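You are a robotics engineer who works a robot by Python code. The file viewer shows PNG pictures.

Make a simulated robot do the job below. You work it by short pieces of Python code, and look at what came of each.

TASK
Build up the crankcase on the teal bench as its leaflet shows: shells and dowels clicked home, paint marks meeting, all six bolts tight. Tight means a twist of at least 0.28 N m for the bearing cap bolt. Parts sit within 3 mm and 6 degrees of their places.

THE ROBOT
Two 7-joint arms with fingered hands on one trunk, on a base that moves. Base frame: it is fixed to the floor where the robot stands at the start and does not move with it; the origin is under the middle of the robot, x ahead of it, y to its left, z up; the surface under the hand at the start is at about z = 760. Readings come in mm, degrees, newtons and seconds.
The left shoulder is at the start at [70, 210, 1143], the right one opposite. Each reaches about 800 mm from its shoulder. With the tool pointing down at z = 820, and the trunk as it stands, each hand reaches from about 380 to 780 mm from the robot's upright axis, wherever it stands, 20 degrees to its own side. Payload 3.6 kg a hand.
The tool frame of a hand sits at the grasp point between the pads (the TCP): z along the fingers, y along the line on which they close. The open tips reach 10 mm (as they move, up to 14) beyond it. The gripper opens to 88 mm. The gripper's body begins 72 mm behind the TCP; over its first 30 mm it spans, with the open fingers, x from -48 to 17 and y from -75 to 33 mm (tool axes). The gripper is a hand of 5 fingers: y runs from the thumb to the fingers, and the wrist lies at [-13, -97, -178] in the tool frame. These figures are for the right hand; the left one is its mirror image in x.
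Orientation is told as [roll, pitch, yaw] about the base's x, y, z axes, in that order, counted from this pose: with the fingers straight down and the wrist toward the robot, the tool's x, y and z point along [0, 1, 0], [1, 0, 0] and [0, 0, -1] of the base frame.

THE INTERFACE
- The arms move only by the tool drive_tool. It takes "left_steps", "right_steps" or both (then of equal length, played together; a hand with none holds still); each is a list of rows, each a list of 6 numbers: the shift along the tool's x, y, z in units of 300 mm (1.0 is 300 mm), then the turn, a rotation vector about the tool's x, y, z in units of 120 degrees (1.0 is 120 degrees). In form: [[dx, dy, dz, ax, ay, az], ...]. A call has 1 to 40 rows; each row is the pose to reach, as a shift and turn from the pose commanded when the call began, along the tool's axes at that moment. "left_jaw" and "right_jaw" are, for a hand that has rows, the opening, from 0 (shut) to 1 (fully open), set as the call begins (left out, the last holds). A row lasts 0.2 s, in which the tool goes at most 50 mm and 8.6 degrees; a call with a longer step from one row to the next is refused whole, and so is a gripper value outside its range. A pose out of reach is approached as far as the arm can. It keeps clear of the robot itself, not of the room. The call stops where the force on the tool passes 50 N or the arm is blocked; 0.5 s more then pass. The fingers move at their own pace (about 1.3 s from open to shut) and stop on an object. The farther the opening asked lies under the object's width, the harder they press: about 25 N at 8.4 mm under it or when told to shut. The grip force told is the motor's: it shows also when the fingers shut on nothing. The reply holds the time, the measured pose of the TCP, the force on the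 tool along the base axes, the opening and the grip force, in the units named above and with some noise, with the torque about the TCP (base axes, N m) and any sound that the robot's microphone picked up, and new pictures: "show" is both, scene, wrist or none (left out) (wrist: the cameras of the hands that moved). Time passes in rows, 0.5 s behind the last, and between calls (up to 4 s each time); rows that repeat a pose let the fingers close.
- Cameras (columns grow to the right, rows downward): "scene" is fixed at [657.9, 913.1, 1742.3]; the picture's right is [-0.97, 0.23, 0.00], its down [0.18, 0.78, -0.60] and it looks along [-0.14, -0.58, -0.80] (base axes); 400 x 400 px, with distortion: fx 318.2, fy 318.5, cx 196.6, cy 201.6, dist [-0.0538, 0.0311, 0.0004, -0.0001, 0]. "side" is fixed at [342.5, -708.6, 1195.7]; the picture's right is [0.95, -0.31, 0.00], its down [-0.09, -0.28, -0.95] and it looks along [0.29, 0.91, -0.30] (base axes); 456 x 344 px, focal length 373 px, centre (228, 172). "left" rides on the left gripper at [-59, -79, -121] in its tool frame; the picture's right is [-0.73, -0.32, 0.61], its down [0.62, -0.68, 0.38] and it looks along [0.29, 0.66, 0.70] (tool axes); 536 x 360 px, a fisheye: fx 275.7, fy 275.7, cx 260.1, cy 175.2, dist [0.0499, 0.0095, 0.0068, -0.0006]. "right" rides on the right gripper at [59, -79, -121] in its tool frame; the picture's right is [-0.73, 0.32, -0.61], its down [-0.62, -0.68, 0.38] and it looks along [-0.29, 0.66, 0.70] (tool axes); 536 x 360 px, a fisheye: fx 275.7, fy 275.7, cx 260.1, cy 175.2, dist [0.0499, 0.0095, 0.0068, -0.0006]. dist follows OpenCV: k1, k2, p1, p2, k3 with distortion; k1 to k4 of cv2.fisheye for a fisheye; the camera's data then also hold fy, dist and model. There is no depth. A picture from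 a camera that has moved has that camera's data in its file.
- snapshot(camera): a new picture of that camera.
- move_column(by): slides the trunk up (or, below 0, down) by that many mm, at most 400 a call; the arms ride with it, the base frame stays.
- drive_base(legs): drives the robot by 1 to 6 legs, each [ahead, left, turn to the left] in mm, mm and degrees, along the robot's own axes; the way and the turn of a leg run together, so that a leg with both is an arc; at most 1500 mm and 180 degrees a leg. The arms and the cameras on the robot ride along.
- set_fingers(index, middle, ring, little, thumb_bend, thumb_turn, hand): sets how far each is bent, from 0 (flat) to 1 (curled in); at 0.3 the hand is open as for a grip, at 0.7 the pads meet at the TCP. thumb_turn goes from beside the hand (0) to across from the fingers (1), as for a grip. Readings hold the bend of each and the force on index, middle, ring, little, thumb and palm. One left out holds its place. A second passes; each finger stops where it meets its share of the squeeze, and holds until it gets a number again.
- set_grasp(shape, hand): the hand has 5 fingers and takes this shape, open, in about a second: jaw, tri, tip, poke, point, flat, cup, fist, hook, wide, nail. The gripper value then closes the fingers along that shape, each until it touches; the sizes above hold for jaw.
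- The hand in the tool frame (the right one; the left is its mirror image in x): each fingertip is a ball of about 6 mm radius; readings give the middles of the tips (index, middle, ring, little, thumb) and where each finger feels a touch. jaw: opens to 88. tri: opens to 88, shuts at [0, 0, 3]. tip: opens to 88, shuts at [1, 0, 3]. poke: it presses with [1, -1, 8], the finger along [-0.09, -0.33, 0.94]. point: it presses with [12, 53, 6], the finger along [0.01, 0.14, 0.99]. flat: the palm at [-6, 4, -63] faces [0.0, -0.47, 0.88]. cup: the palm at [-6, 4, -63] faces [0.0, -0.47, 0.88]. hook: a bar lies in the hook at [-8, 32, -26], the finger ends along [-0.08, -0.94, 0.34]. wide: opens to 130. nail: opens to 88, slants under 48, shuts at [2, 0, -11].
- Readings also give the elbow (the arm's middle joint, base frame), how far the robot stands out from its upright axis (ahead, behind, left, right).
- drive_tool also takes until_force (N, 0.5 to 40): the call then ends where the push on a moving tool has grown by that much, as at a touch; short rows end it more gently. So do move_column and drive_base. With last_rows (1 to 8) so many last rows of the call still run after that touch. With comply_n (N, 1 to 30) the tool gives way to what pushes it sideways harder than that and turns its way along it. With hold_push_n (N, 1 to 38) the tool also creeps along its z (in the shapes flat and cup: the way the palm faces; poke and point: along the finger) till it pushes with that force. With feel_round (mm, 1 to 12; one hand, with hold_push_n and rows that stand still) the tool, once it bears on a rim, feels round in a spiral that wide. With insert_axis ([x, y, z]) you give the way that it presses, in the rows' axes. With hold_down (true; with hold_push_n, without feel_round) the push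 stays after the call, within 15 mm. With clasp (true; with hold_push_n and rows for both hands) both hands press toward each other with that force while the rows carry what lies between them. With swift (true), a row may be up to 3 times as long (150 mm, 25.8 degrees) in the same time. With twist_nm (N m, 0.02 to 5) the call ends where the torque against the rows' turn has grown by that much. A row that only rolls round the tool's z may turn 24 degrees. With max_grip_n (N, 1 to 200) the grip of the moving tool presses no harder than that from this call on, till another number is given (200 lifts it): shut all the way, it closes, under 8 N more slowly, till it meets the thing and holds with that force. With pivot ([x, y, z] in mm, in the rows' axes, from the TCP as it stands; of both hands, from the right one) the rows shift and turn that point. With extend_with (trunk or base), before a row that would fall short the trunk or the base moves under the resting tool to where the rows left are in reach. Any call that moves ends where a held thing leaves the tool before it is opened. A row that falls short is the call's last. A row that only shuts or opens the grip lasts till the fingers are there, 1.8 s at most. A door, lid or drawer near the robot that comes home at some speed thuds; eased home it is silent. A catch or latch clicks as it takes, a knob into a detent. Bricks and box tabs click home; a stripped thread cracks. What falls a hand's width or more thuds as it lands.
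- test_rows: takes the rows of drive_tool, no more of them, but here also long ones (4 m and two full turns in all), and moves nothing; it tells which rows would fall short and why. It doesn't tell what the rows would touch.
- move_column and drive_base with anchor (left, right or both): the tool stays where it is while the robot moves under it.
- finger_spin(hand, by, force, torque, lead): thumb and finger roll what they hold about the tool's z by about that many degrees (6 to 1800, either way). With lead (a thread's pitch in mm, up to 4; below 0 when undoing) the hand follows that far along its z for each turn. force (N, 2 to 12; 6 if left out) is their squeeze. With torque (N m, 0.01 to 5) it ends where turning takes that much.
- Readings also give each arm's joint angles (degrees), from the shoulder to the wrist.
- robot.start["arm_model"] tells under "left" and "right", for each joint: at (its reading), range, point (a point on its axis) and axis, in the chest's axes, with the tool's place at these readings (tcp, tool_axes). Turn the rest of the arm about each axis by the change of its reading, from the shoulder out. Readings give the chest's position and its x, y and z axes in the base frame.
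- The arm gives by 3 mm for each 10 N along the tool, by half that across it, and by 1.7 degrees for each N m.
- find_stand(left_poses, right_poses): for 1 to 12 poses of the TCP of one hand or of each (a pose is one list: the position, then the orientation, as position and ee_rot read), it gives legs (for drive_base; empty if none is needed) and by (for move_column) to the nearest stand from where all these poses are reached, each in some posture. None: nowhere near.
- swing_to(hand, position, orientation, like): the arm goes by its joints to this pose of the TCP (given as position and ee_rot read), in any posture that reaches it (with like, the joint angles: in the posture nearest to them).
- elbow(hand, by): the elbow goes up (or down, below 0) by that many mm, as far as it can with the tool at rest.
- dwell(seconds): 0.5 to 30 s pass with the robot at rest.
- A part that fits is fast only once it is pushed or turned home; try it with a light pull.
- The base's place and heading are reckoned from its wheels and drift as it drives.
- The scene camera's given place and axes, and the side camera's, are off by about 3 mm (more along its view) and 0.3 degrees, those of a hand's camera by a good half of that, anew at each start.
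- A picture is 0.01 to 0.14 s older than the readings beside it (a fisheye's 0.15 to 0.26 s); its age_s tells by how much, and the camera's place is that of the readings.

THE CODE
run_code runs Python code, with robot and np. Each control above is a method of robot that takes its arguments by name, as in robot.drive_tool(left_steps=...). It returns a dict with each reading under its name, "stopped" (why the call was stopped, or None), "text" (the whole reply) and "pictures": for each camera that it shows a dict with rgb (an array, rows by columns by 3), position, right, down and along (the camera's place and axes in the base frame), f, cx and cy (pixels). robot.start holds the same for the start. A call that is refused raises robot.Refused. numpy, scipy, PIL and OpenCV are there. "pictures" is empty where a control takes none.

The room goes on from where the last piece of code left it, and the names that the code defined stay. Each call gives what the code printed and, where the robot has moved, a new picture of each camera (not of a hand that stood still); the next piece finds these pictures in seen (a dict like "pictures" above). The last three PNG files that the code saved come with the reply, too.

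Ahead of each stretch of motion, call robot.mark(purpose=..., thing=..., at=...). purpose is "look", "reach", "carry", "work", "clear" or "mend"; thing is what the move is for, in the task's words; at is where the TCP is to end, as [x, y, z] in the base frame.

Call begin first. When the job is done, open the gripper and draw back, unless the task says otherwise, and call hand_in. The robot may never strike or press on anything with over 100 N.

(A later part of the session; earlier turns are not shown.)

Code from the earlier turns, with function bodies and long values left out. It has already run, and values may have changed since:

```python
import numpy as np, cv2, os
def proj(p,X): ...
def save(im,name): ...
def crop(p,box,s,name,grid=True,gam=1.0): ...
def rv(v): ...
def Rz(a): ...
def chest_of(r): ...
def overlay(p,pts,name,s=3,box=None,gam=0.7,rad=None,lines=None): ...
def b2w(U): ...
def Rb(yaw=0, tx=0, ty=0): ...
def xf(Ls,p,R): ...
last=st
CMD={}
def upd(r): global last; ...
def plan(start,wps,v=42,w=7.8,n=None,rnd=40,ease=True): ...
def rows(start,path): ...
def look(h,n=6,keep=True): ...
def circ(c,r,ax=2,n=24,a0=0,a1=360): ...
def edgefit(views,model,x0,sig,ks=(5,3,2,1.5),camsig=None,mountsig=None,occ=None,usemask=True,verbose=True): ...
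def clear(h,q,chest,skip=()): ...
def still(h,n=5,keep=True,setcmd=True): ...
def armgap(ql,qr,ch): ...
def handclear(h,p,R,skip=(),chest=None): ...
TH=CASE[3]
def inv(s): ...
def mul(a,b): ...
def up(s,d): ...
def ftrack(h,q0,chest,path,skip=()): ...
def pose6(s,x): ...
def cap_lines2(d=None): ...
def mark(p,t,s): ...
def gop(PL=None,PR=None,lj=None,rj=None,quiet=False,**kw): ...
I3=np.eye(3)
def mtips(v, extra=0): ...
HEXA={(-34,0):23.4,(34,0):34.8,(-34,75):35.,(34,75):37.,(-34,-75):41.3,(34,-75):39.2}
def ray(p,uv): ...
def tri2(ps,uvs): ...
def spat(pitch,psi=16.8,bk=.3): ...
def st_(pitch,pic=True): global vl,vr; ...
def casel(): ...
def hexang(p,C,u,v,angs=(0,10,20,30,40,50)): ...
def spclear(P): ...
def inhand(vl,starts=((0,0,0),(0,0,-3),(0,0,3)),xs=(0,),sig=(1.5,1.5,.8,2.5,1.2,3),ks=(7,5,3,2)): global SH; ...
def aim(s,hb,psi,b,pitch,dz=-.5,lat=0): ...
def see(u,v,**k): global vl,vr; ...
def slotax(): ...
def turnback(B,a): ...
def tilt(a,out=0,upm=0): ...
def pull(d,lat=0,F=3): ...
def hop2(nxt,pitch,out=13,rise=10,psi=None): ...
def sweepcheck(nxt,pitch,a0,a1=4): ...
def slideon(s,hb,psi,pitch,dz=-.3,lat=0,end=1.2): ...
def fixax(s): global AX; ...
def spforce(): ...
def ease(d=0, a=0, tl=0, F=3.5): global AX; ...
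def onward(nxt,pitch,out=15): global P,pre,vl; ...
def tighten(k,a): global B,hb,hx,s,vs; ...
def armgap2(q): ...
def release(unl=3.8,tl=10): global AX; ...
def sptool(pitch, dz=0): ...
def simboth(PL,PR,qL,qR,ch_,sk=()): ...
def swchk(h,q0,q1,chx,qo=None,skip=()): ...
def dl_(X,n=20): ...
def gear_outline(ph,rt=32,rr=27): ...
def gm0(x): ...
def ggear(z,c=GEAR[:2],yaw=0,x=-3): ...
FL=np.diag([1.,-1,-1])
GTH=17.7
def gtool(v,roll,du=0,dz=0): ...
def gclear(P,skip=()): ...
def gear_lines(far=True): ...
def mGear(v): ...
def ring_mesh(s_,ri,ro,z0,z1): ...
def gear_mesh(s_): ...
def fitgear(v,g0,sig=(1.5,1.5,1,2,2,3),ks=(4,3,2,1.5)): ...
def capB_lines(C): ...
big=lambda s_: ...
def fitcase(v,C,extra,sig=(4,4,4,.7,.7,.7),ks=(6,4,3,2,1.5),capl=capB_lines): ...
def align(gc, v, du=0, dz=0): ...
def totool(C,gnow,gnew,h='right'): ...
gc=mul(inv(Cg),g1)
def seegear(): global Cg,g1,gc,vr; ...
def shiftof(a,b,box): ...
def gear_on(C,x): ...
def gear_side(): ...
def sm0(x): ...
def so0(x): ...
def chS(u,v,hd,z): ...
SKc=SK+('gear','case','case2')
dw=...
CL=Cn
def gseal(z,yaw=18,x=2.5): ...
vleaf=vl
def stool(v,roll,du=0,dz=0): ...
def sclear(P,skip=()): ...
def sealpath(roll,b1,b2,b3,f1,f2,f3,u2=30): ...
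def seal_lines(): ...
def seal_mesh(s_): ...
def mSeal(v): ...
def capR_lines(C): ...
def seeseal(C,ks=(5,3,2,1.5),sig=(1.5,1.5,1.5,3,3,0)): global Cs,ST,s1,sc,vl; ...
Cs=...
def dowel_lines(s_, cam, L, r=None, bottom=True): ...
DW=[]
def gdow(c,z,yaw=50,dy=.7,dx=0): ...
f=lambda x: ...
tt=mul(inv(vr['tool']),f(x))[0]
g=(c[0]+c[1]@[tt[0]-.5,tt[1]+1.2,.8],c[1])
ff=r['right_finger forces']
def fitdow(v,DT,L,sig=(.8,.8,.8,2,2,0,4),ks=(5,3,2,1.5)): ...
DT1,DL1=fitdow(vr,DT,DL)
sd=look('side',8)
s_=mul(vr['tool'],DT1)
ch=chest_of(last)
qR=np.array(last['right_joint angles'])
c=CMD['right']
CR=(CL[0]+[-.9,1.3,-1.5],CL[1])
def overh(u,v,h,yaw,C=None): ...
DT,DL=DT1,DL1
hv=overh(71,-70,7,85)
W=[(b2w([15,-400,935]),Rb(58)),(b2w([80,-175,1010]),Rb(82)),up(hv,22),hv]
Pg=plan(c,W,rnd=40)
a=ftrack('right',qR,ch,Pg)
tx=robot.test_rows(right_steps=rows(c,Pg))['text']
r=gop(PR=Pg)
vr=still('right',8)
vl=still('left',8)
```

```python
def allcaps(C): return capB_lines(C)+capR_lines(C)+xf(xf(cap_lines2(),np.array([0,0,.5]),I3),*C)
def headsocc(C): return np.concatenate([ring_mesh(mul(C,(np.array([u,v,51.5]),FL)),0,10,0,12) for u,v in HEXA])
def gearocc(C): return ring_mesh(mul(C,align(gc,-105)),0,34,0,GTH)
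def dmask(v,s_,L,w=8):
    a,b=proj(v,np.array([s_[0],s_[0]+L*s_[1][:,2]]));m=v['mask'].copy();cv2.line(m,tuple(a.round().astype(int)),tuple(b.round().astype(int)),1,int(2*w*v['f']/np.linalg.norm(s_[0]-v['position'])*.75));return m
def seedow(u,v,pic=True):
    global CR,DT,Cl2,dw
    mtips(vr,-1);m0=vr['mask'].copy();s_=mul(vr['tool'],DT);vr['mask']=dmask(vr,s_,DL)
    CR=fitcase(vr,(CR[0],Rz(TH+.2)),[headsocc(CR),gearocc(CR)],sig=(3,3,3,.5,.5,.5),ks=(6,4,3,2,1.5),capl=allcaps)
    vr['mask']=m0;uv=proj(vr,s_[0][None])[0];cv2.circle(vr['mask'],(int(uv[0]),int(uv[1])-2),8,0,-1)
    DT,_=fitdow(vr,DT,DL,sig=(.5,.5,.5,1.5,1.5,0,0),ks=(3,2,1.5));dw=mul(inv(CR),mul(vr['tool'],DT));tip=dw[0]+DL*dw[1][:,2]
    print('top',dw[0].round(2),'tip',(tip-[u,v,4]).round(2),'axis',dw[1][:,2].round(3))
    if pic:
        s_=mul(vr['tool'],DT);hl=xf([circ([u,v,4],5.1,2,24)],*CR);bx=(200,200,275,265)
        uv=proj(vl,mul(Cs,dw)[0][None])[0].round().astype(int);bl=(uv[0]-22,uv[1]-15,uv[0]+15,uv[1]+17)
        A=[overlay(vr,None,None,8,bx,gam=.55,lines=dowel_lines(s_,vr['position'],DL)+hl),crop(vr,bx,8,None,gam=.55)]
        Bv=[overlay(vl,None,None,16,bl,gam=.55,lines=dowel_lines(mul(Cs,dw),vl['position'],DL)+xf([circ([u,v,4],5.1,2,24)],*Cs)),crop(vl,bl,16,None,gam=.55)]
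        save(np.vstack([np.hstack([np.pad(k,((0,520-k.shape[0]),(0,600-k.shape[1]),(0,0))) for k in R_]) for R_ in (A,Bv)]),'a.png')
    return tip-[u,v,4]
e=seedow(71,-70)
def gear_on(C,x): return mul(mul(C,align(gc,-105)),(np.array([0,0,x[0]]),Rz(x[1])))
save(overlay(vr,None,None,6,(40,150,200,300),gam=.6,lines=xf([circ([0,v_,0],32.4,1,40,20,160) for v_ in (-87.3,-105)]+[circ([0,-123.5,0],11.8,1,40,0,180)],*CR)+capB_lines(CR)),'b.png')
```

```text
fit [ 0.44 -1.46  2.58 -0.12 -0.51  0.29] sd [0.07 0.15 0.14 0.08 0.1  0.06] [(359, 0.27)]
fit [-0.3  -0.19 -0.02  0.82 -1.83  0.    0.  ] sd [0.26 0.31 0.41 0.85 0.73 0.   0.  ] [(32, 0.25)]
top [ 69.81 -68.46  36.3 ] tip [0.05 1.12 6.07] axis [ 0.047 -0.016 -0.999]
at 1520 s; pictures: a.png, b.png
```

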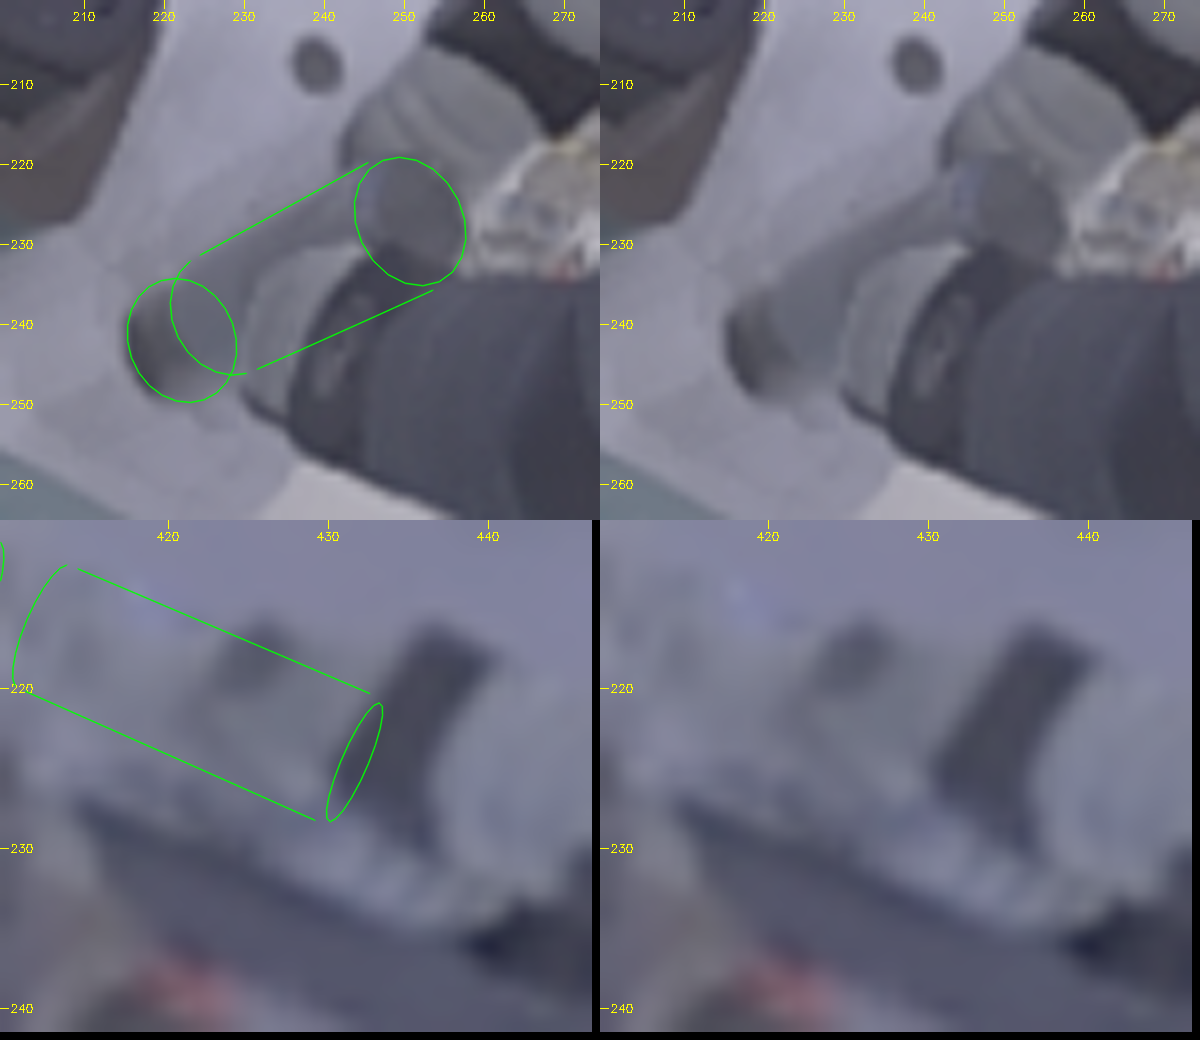

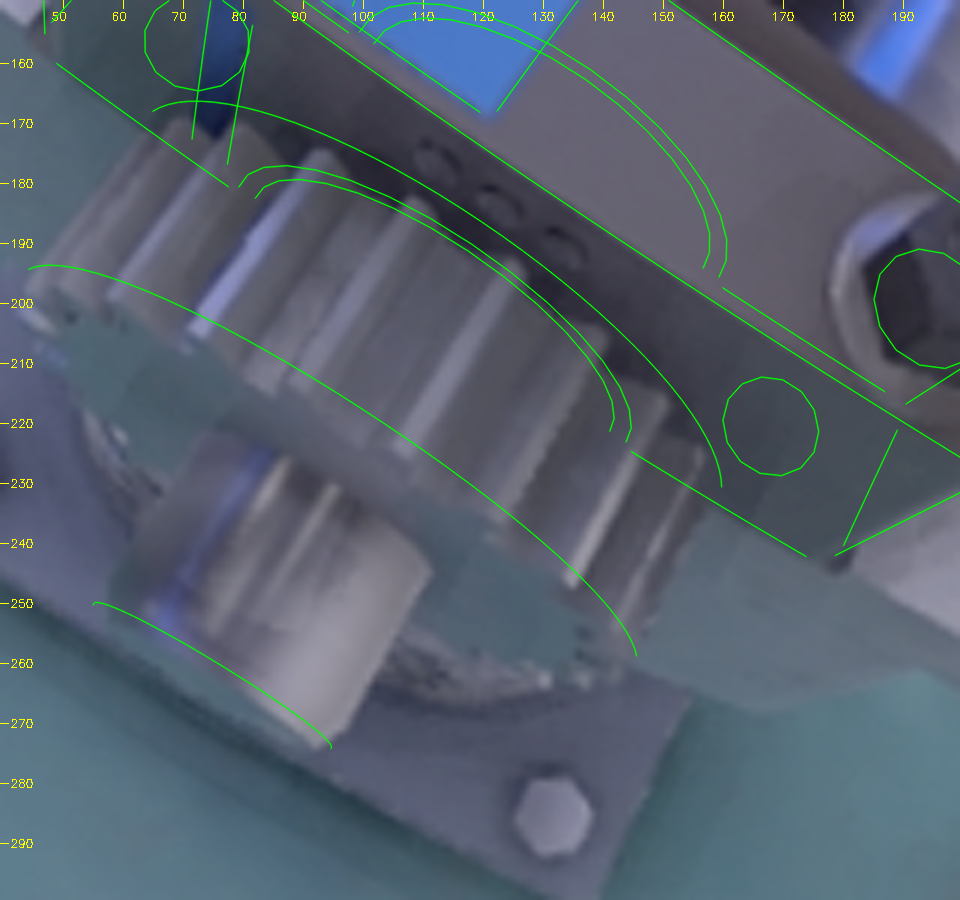

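```python
vgear_top=vr;Cgear_top=CR
def dowin(e,depth,uf=3):
    c=CMD['right'];lean=dw[1][:2,2]*DL;P=[]
    for z in [e[2]-2.5,e[2]-.5]+list(np.arange(e[2]+1.5,e[2]+depth+.1,2.5)):
        k=np.clip((z-e[2]-1.5)/5,0,1);P.append((c[0]+CR[1]@[-e[0]+k*lean[0]*.8,-e[1]+k*lean[1]*.8,-z],c[1]))
    mark('work','dowel',P[-1]);z0=c[0][2]-e[2];r=gop(PR=P,until_force=uf);print('depth',round(z0-r['right_position'][2],1),r.get('sound'));return z0
z0=dowin(e,16.5)
vr=still('right',8);vl=still('left',6);print(last['right_mean force']);e2=seedow(71,-70)
```

```text
t 1521.6 stopped: stopped in row 6 (right hand): the force on the tool changed by as much as was asked; the commanded pose now lies on the row's line, as far along as the tool got
right pos [543.  245.8 957. ] bench [ 69.2 -65.3 957. ] rot [-0.6, 0.0, 97.5] F [0.0, -0.6, 1.8] T [0.01, 0.0, 0.01] w 5.4 gf 11.0 ff [9.3, 0.0, 0.0, 0.0, 9.1, 0.0] 
   q [30.7, 9.0, -57.5, 83.9, 45.9, -60.1, -27.4] clear 15.0 heads
   right_touch : [[1.5, 5.1, 2.7], None, None, None, [0.4, -4.4, 4.0]]
   right joints allow a turn about the tool's z of : [70.0, -70.0]
   stopped in row 6 (right hand) : the force on the tool changed by as much as was asked; the commanded pose now lies on the row's line, as far along as the tool got
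depth 3.3 None
[-0.64, 0.47, 1.75]
fit [-0.18  0.42 -0.33 -0.11 -0.24  0.49] sd [0.09 0.19 0.16 0.09 0.13 0.07] [(297, 0.33)]
fit [-0.    0.24 -0.18  0.22 -0.15  0.    0.  ] sd [0.25 0.32 0.42 0.79 0.72 0.   0.  ] [(30, 0.18)]
top [ 69.66 -70.39  27.84] tip [ 0.07 -0.9  -2.38] axis [ 0.054 -0.02  -0.998]
at 1522 s; pictures: scene, right, side, a.png
```

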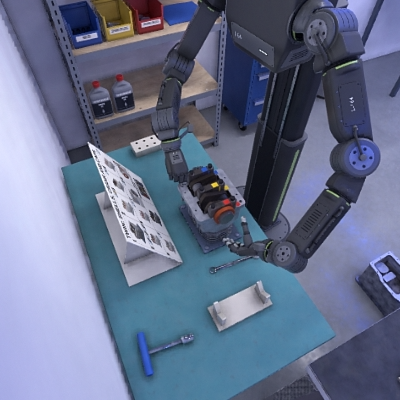

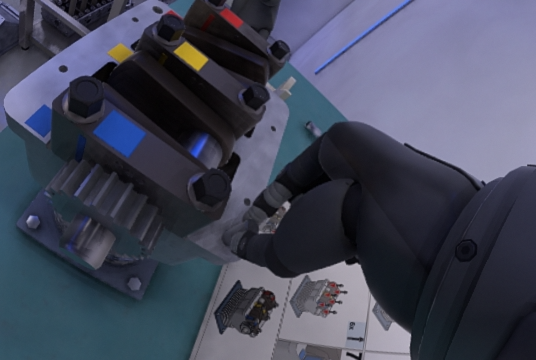

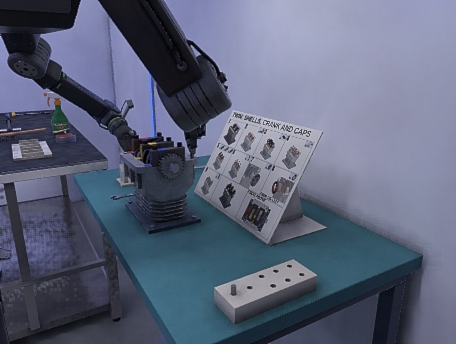

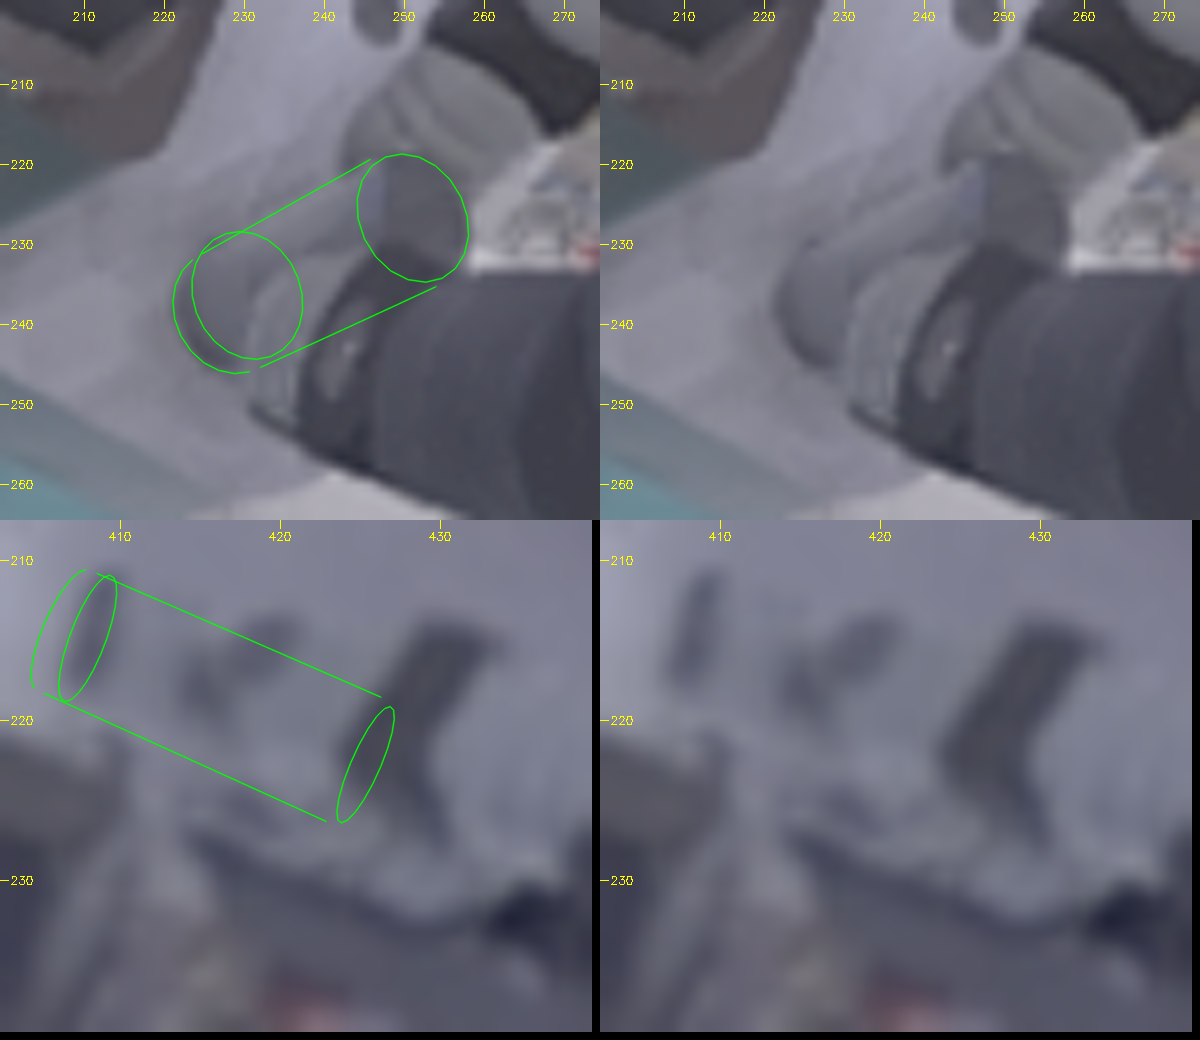

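```python
for L_ in (24.8,24.0):
    DL=L_;DT=(DT[0],np.eye(3));e2=seedow(71,-70);e2=seedow(71,-70)
```

```text
fit [-0.07  0.25 -0.2  -0.03 -0.45  0.33] sd [0.08 0.17 0.15 0.09 0.12 0.07] [(302, 0.31)]
fit [-0.21 -0.19 -0.06  1.63 -0.75  0.    0.  ] sd [0.27 0.32 0.42 0.93 0.86 0.   0.  ] [(30, 0.35)]
top [ 70.21 -70.61  27.94] tip [-0.52 -1.37 -0.84] axis [ 0.011 -0.03  -0.999]
fit [ 0.03 -0.05 -0.01 -0.08 -0.49  0.32] sd [0.08 0.16 0.15 0.08 0.11 0.07] [(319, 0.3)]
fit [-0.    0.03 -0.1   0.71 -0.15  0.    0.  ] sd [0.27 0.33 0.41 0.89 0.83 0.   0.  ] [(31, 0.33)]
top [ 70.22 -70.53  27.94] tip [-0.49 -1.58 -0.84] axis [ 0.012 -0.042 -0.999]
fit [ 0.01 -0.   -0.   -0.08 -0.5   0.31] sd [0.08 0.16 0.15 0.08 0.11 0.07] [(322, 0.29)]
fit [-0.03 -0.12 -0.03  1.26 -0.2   0.    0.  ] sd [0.26 0.33 0.41 1.15 0.89 0.   0.  ] [(30, 0.41)]
top [ 70.25 -70.64  27.96] tip [-0.72 -1.18 -0.03] axis [ 0.001 -0.022 -1.   ]
fit [ 0.    0.   -0.   -0.08 -0.5   0.31] sd [0.08 0.16 0.15 0.08 0.11 0.07] [(322, 0.29)]
fit [ 0.05 -0.07 -0.04  1.31  0.03  0.    0.  ] sd [0.27 0.33 0.41 0.99 0.86 0.   0.  ] [(31, 0.4)]
top [ 70.19 -70.7   28.01] tip [-0.85 -1.78  0.03] axis [-0.002 -0.045 -0.999]
at 1522 s; pictures: a.png
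```

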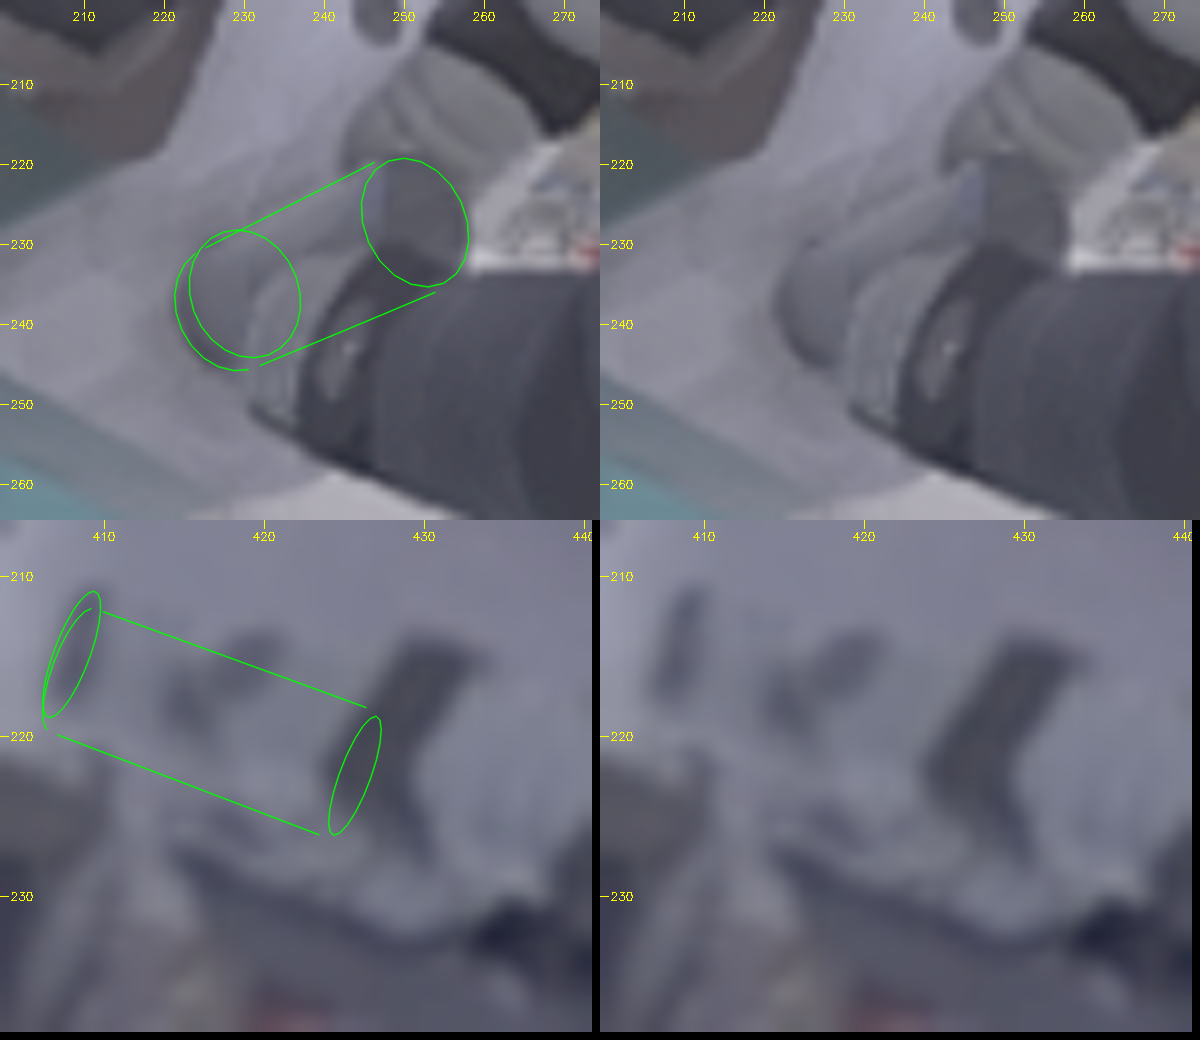

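```python
c=CMD['right'];P=[(c[0]+CR[1]@d,c[1]) for d in ([.2,.4,1.5],[.85,1.8,1.3],[.85,1.8,-.3],[.85,1.8,-2],[.85,1.5,-4],[.85,1.2,-6.5],[.85,1.,-9],[.85,1.,-11.5])]
z0=c[0][2]+.5;mark('work','dowel',P[-1]);r=gop(PR=P,until_force=3);print('depth',round(z0-r['right_position'][2],1),r.get('sound'))
vr=still('right',8);vl=still('left',6);print(last['right_mean force']);e2=seedow(71,-70)
```

```text
t 1524.1 stopped: stopped in row 8 (right hand): the force on the tool changed by as much as was asked; the commanded pose now lies on the row's line, as far along as the tool got
right pos [543.8 246.6 952.1] bench [ 70.1 -64.7 952.1] rot [-0.5, 0.0, 97.5] F [-0.7, 1.2, -1.0] T [0.01, -0.02, -0.04] w 5.3 gf 10.0 ff [9.2, 0.0, 0.0, 0.0, 8.6, 0.1] 
   q [30.8, 8.6, -57.5, 82.6, 46.1, -59.4, -28.1] clear 15.0 heads
   right_touch : [[1.4, 5.8, 2.9], None, None, None, [0.2, -4.9, 3.1]]
   right joints allow a turn about the tool's z of : [70.0, -70.0]
   stopped in row 8 (right hand) : the force on the tool changed by as much as was asked; the commanded pose now lies on the row's line, as far along as the tool got
depth 5.4 None
[-0.42, 0.57, -1.84]
fit [-0.31 -0.54  0.17 -0.07 -0.52  0.35] sd [0.08 0.16 0.14 0.08 0.11 0.07] [(308, 0.3)]
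fit [-0.07 -0.19  0.08 -0.23  0.39  0.    0.  ] sd [0.25 0.34 0.4  1.21 1.09 0.   0.  ] [(26, 0.48)]
top [ 72.33 -69.98  22.89] tip [ 1.11 -0.95 -5.09] axis [-0.009 -0.04  -0.999]
at 1525 s; pictures: scene, right, side, a.png
```

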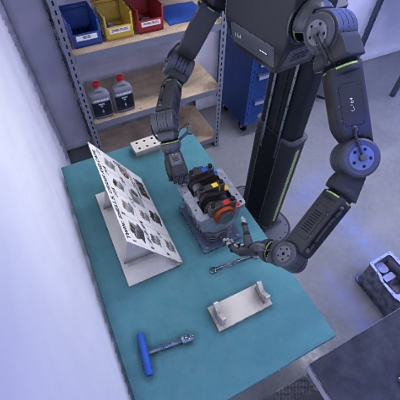

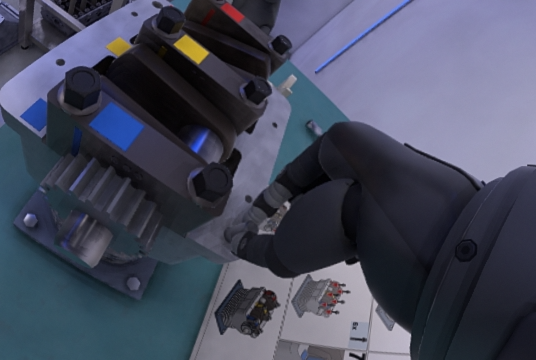

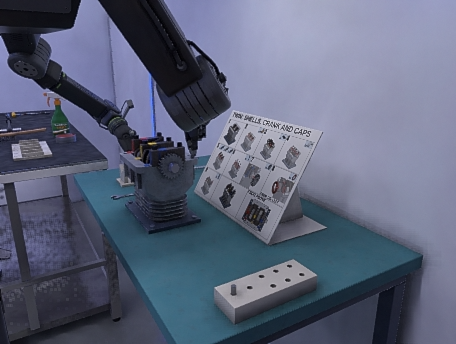

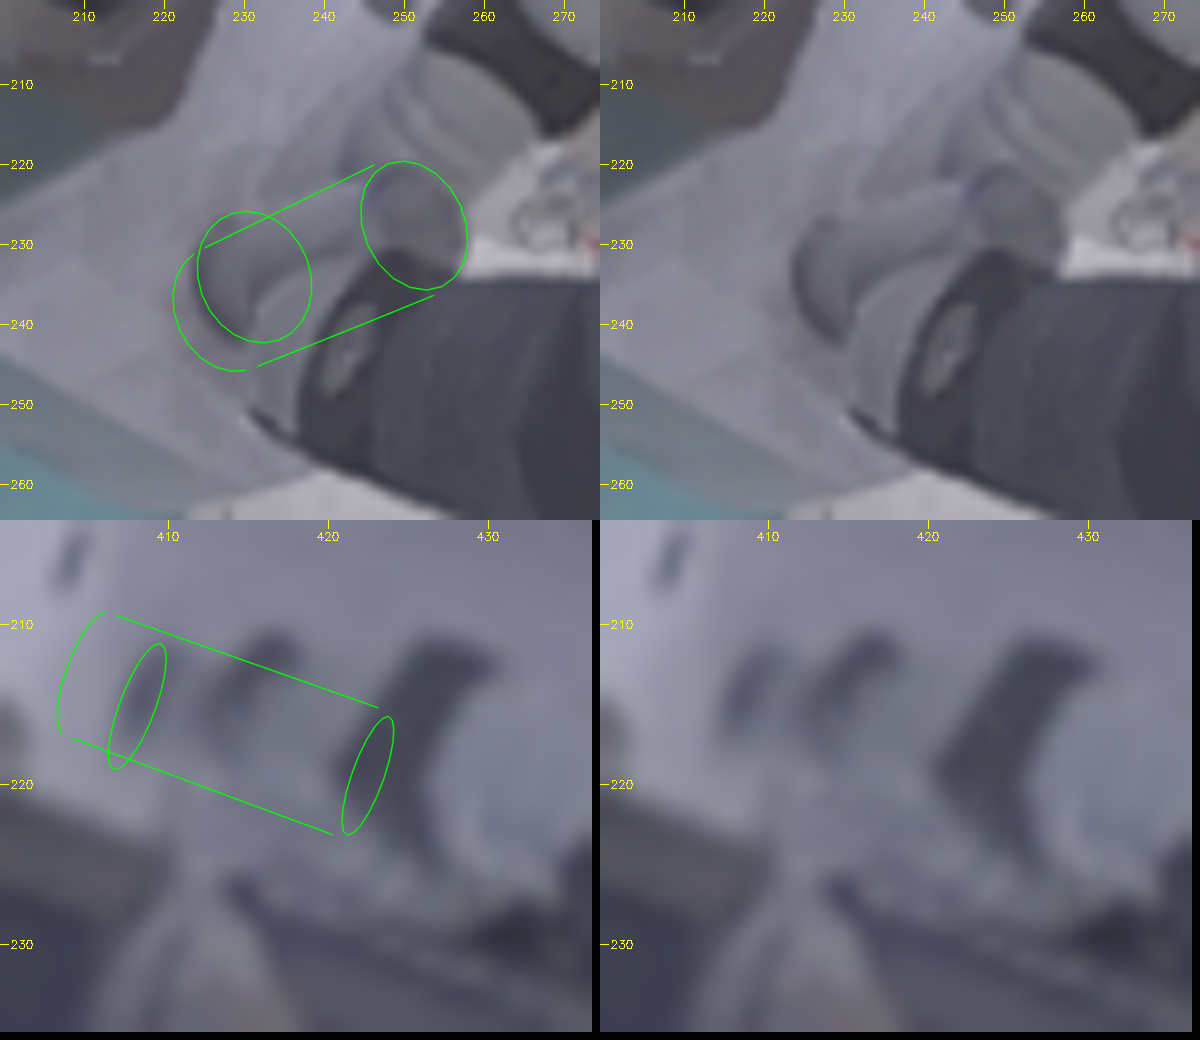

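```python
c=CMD['right'];P=[(c[0]+CR[1]@d,c[1]) for d in [[-.9,0,-1]]+[[-1,0,-z] for z in (2.5,4,5.5,7,8.5,10,11.5)]]
mark('work','dowel',P[-1]);r=gop(PR=P,until_force=13,max_grip_n=17,rj=0);print('depth',round(z0-r['right_position'][2],1),r.get('sound'))
print([l for l in r['text'].split('\n') if not l.startswith(('left','right_'))])
vr=still('right',8);vl=still('left',6);print(last['right_mean force']);e2=seedow(71,-70)
```

```text
t 1526.7 stopped: None
right pos [543.9 246.2 944.7] bench [ 70.1 -65.1 944.7] rot [-0.4, -0.1, 97.5] F [-0.3, 0.3, 7.1] T [0.03, -0.01, -0.01] w 4.5 gf 17.1 ff [17.2, 0.1, 0.0, 0.0, 17.5, 0.0] 
   q [30.4, 8.3, -57.7, 81.2, 46.2, -58.2, -29.1] clear 12.0 capB
   right_touch : [[1.0, 4.9, 2.6], None, None, None, [-0.1, -5.5, 1.8]]
   right joints allow a turn about the tool's z of : [60.0, -70.0]
   heard : snap
depth 12.8 None
['clock: 1526.7', "right joints allow a turn about the tool's z of: [60.0, -70.0]", 'trunk travel left (down, up): [-932.0, 8.0]', 'robot x, y, heading: [163.9, 10.7, 19.7]', 'stands out: [489.0, 267.0, 565.0, 302.0]', 'chest position: [167.1, 14.9, 1395.2]', 'chest axes: [[0.9427, 0.3337, -0.0014], [-0.3337, 0.9427, -0.0015], [0.0008, 0.0019, 1.0]]', 'heard: snap']
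[-0.14, 0.15, 7.05]
fit [ 0.77 -0.35 -0.12 -0.15 -0.2   0.44] sd [0.09 0.18 0.14 0.09 0.12 0.08] [(264, 0.33)]
fit [-0.19  0.22 -0.28  0.27 -0.72  0.    0.  ] sd [0.26 0.35 0.41 1.27 1.11 0.   0.  ] [(23, 0.36)]
top [ 71.09 -69.3   15.9 ] tip [  0.29  -0.32 -12.08] axis [ 0.009 -0.042 -0.999]
at 1527 s; pictures: scene, right, side, a.png
```

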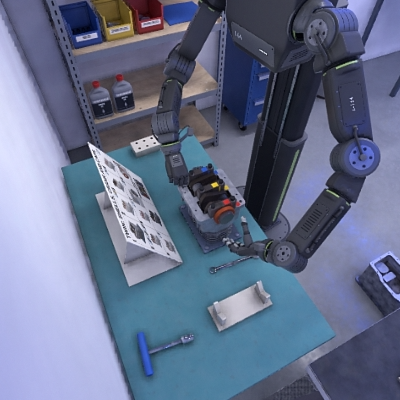

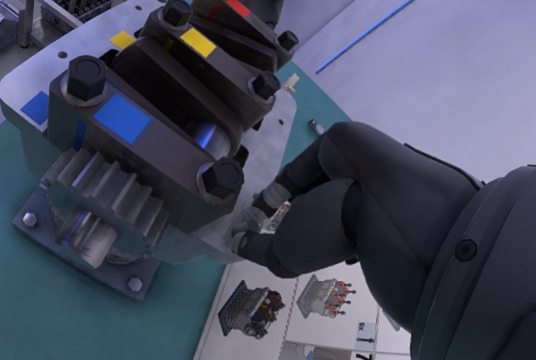

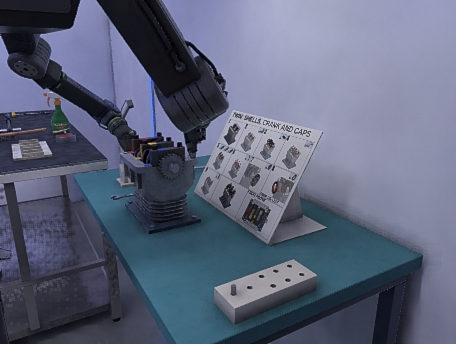

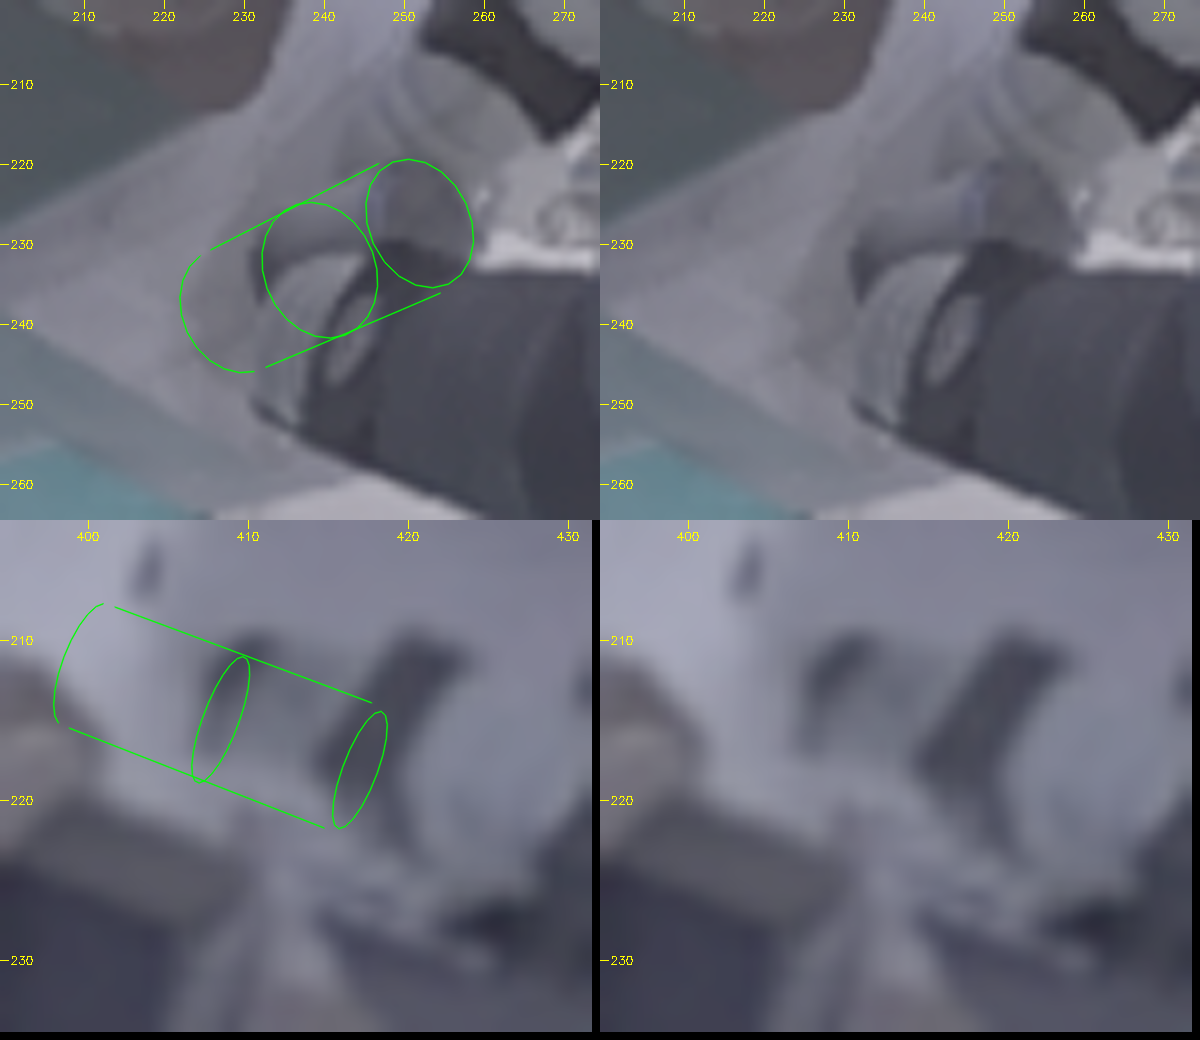

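```python
c=CMD['right'];t=up(c,6);mark('work','dowel',t)
r=upd(robot.drive_tool(right_steps=rows(c,[up(c,3),t,t,t])));CMD['right']=t
print(r['right_mean force'],r['right_position'],r.get('heard'),r['right_finger forces'])
```

```text
[-0.38, 1.49, -2.25] [544.4, 246.4, 947.1] None [17.2, 0.0, 0.0, 0.1, 15.4, 0.0]
at 1528 s; pictures: scene, side
```

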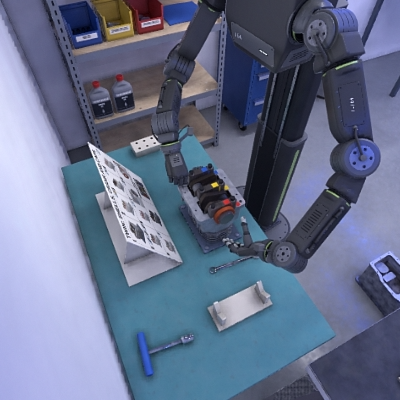

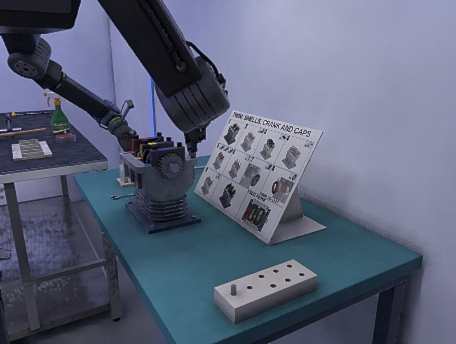

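```python
c=CMD['right'];t=up(c,1.6)
r=upd(robot.drive_tool(right_steps=rows(c,[t,t,t])));CMD['right']=t
print(r['right_mean force'],r['right_position'],r.get('heard'),r['right_finger forces'])
vr=still('right',8,setcmd=False);vl=still('left',6);print(last['right_mean force']);e2=seedow(71,-70)
```

```text
[0.45, 0.73, -6.75] [545.1, 246.2, 946.7] None [15.7, 0.0, 0.0, 0.0, 15.0, 0.0]
[-0.32, 0.42, -6.09]
fit [ 0.61 -0.18  0.18 -0.12 -0.49  0.28] sd [0.08 0.17 0.14 0.09 0.11 0.07] [(279, 0.31)]
fit [-0.08 -0.47  0.27  0.69 -0.26  0.    0.  ] sd [0.28 0.38 0.42 1.17 0.82 0.   0.  ] [(27, 0.57)]
top [ 71.93 -69.97  17.93] tip [  1.1   -1.36 -10.03] axis [ 0.007 -0.058 -0.998]
at 1529 s; pictures: scene, side, a.png
```

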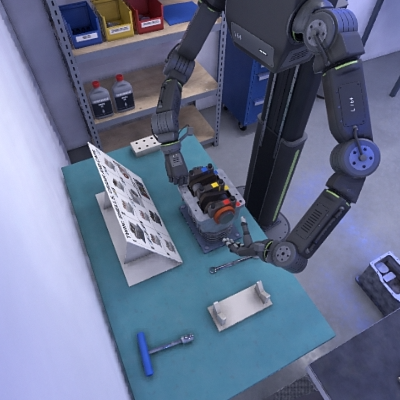

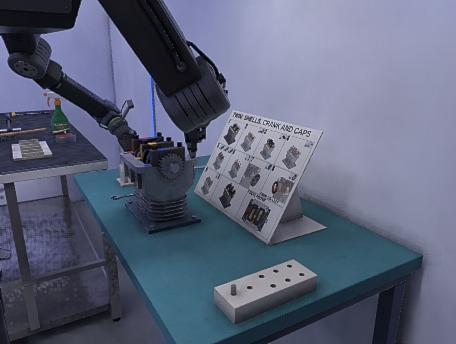

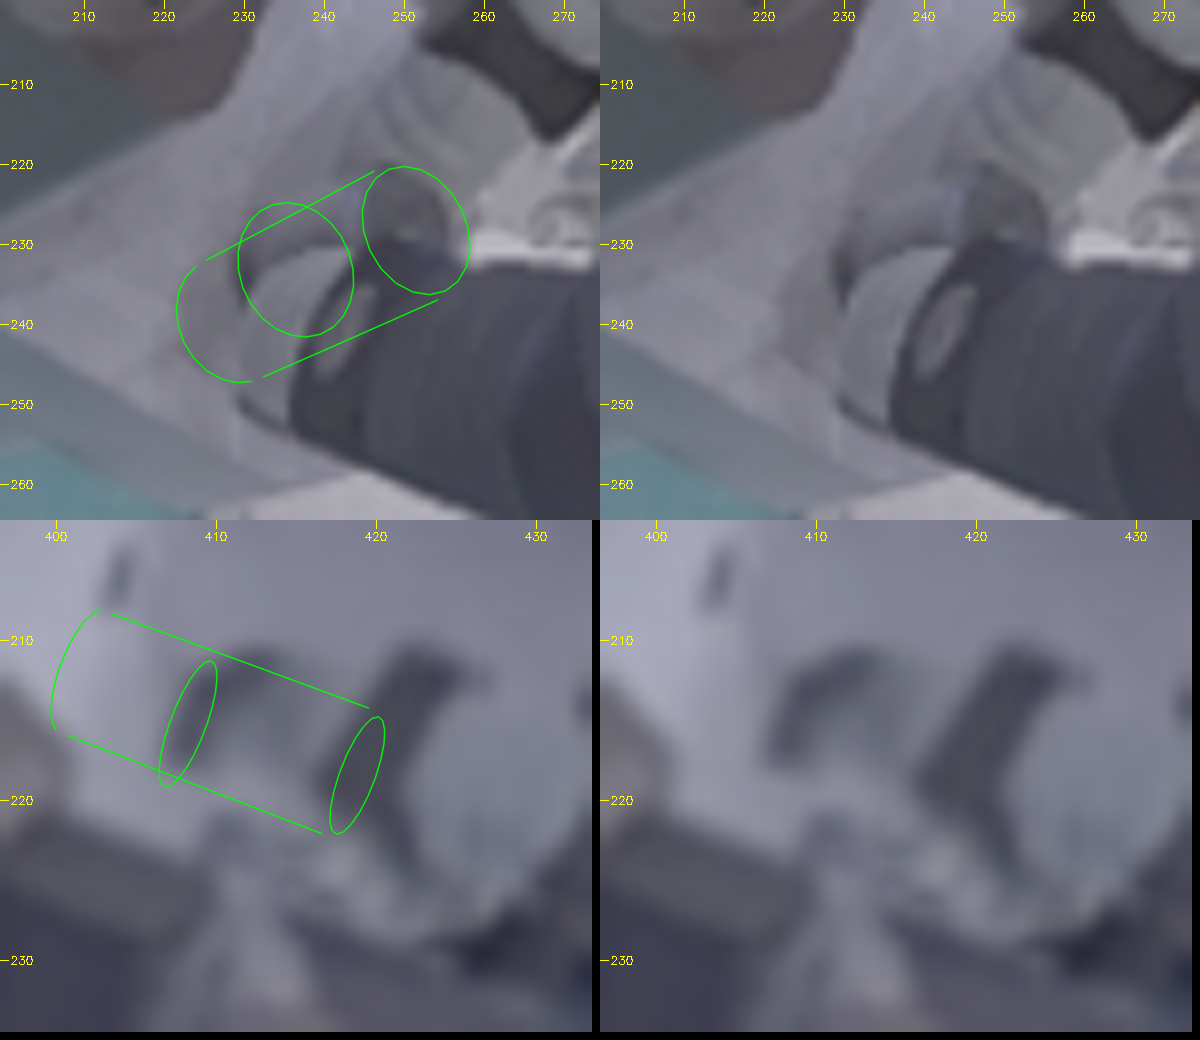

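```python
def campt(p,px):  # ray -> normalised coordinates
    d=np.array([ray(p,*q) if False else None for q in []]);return None
pts={(34,75):(225.3,80.0),(34,0):(253.3,61.0),(34,-75):(283.3,40.6),(-34,75):(244.0,105.3),(-34,0):(271.8,87.6),(-34,-75):(302.3,69.2),(71,-70):(270.3,26.0),(-71,70):(255.6,117.6)}
def nrm(p,q):
    d=np.array(ray(p,np.array([q]))).reshape(-1,3)[-1];return np.array([d@p['right'],d@p['down']])/(d@p['along'])
try:
    N=np.array([nrm(vleaf,q) for q in pts.values()]);Hm,_=cv2.findHomography(np.array(list(pts.keys()),float),N);print(Hm)
except Exception as e: print(e)
```

```text
`f0` passed has more than 1 dimension.
at 1529 s; pictures: none, as the robot has not moved
```

```python
def nrm(p,q):
    d=ray(p,np.array(q,float));return np.array([d@p['right'],d@p['down']])/(d@p['along'])
K=np.array(list(pts.keys()),float);N=np.array([nrm(vleaf,q) for q in pts.values()]);Hm,_=cv2.findHomography(K,N)
print((cv2.perspectiveTransform(N[None],np.linalg.inv(Hm))[0]-K).round(1).tolist())
sc_=4.4;vv,uu=np.meshgrid(np.arange(135,-140,-1/sc_),np.arange(95,-95,-1/sc_))
n=cv2.perspectiveTransform(np.c_[uu.ravel(),vv.ravel()][None],Hm)[0]
X=vleaf['position']+100*(vleaf['along']+n[:,:1]*vleaf['right']+n[:,1:]*vleaf['down']);px=proj(vleaf,X).astype(np.float32)
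im=cv2.remap(vleaf['rgb'].astype(np.uint8),px[:,0].reshape(uu.shape),px[:,1].reshape(uu.shape),cv2.INTER_CUBIC);im=np.clip((im/200.)**.8*255,0,255).astype(np.uint8)
for v_ in (107.6,97.6,86,-87.4,-106.4,-123.5):
    x_=int((135-v_)*sc_);cv2.line(im,(x_,int(40*sc_)),(x_,int(58*sc_)),(0,255,0),1);cv2.putText(im,str(v_),(x_-18,int(38*sc_)-(12 if v_ in (97.6,-106.4) else 0)),0,.4,(255,255,0),1)
for u_ in range(-30,31,10): cv2.line(im,(int((135+128)*sc_),int((95-u_)*sc_)),(int((135+133)*sc_),int((95-u_)*sc_)),(0,255,0),1)
save(im,'a.png');LEAFTOP=im
```

```text
[[0.3, -0.0], [-0.8, -0.3], [-0.1, 0.2], [0.0, 0.1], [0.3, -0.0], [0.0, -0.1], [0.4, 0.1], [-0.0, 0.1]]
at 1529 s; pictures: a.png
```

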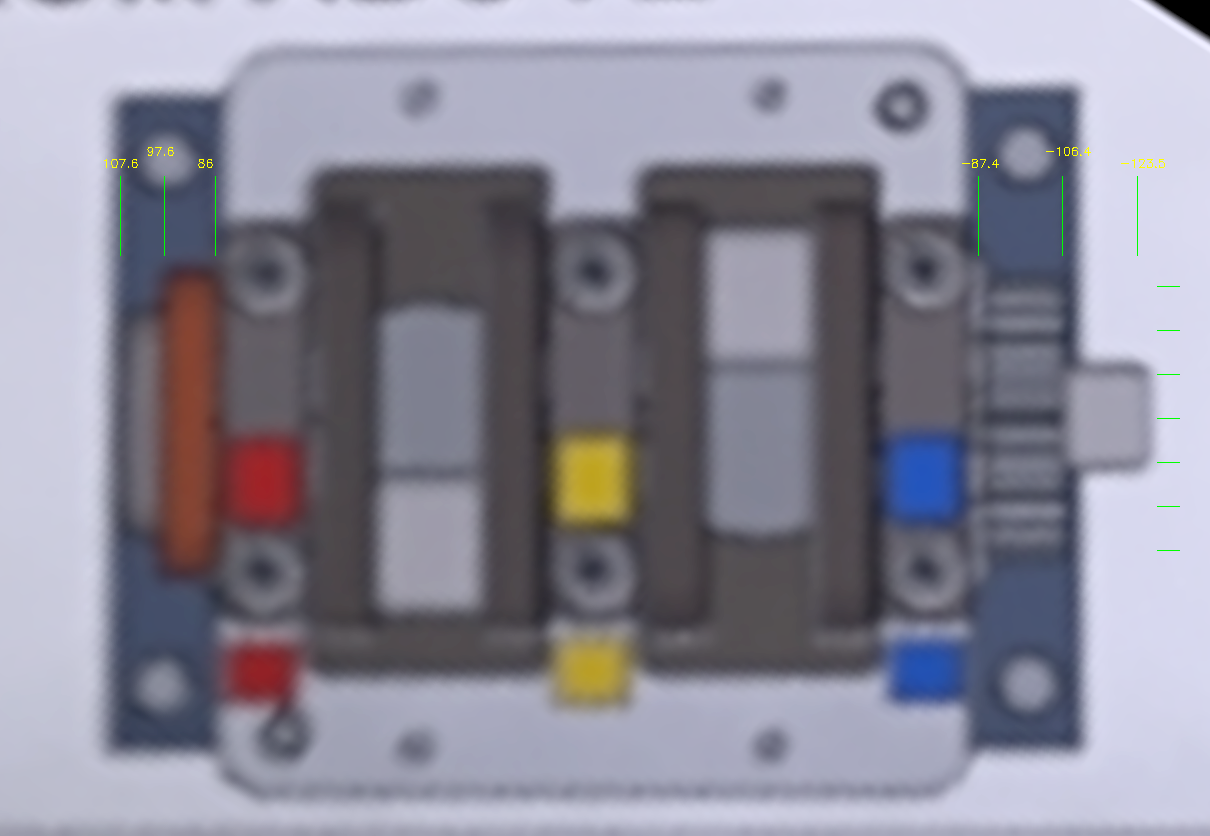

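```python
def onv_(p,q,v_,C):
    d=C[1].T@ray(p,np.array(q,float));o=C[1].T@(p['position']-C[0])
    # meet the tip cylinder
    a=d[0]**2+d[2]**2;b=2*(o[0]*d[0]+o[2]*d[2]);cc=o[0]**2+o[2]**2-32.3**2;t=(-b-np.sqrt(max(0,b*b-4*a*cc)))/(2*a);X=o+t*d;return round(np.degrees(np.arctan2(X[0],X[2])),1),round(X[1],1)
for q in ((92.5,176),(72,205),(108,183.5),(88,213.5),(125,194),(106,225),(139,205),(122.5,237),(149.5,216.5),(134.5,246.5)): print(q,onv_(vgear_top,q,0,Cgear_top))
pr=LEAFTOP[int(55*4.4):int(135*4.4),int((135+92)*4.4):int((135+104)*4.4)].mean((1,2));us=40-np.arange(len(pr))/4.4
print([(round(us[i],1),round(pr[i])) for i in range(2,len(pr)-2) if pr[i]==pr[max(0,i-6):i+7].min()])
print([(round(us[i],1),round(pr[i])) for i in range(2,len(pr)-2) if pr[i]==pr[max(0,i-6):i+7].max()])
```

```text
(92.5, 176) (np.float64(-24.6), np.float64(-89.4))
(72, 205) (np.float64(-24.2), np.float64(-106.4))
(108, 183.5) (np.float64(-9.3), np.float64(-89.2))
(88, 213.5) (np.float64(-9.1), np.float64(-106.2))
(125, 194) (np.float64(7.2), np.float64(-88.9))
(106, 225) (np.float64(7.5), np.float64(-106.2))
(139, 205) (np.float64(22.7), np.float64(-88.7))
(122.5, 237) (np.float64(24.3), np.float64(-106.2))
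(149.5, 216.5) (np.float64(38.5), np.float64(-89.0))
(134.5, 246.5) (np.float64(39.8), np.float64(-105.9))
[(np.float64(32.3), 78), (np.float64(24.3), 103), (np.float64(18.2), 85), (np.float64(7.7), 109), (np.float64(0.2), 70), (np.float64(-6.8), 95), (np.float64(-17.5), 83), (np.float64(-24.1), 102), (np.float64(-31.8), 81)]
[(np.float64(27.0), 121), (np.float64(21.6), 127), (np.float64(14.8), 125), (np.float64(4.5), 115), (np.float64(-3.9), 122), (np.float64(-10.7), 126), (np.float64(-21.1), 133), (np.float64(-26.6), 119), (np.float64(-37.7), 91), (np.float64(-38.0), 91)]
at 1529 s; pictures: none, as the robot has not moved
```

```python
c=CMD['right'];ch=chest_of(last);qR=np.array(last['right_joint angles']);qL=np.array(last['left_joint angles'])
g=gdow(DW[1],806.0,50);c0_=up(c,-2)
W=[up(c,55),(b2w([60,-190,1010]),Rb(80)),(b2w([-25,-420,930]),Rb(55)),up(g,30)]
P=[c0_,c0_]+plan(c0_,W,rnd=40)[:-1]+plan(up(g,32),[g],n=5)
a=ftrack('right',qR,ch,P,('case','case2'));print({k:v for k,v in a.items() if k!='Q'})
cl=CMD['left'];tl=(cl[0]+Rz(TH)@[-15,52,25],rv([14,0,0]@Rz(TH).T if False else Rz(TH)@np.array([14.,0,0]))@cl[1])
Pl=plan(cl,[tl],n=8);b=ftrack('left',qL,ch,Pl);print({k:v for k,v in b.items() if k!='Q'},(Rz(-TH)@tl[1])[:,2].round(2))
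n=len(P);tx=robot.test_rows(right_steps=rows(c,P),left_steps=rows(cl,Pl+[Pl[-1]]*(n-len(Pl))))['text'];print(tx[:60])
```

```text
{'q': array([ -6.,  60., -55.,  91.,  63.,  -4., -26.]), 'jm': 13, 'c': 97, 'hc': 15, 'err': np.float64(1.0), 'n': 21}
{'q': array([  6.,  63., -33.,  67., 123., -61.,  28.]), 'jm': 11, 'c': 139, 'hc': 78, 'err': np.float64(0.4), 'n': 8} [-0.02 -0.96 -0.27]
every row is in reach
left fingertips at the last pose, as n
at 1529 s; pictures: scene, side
```

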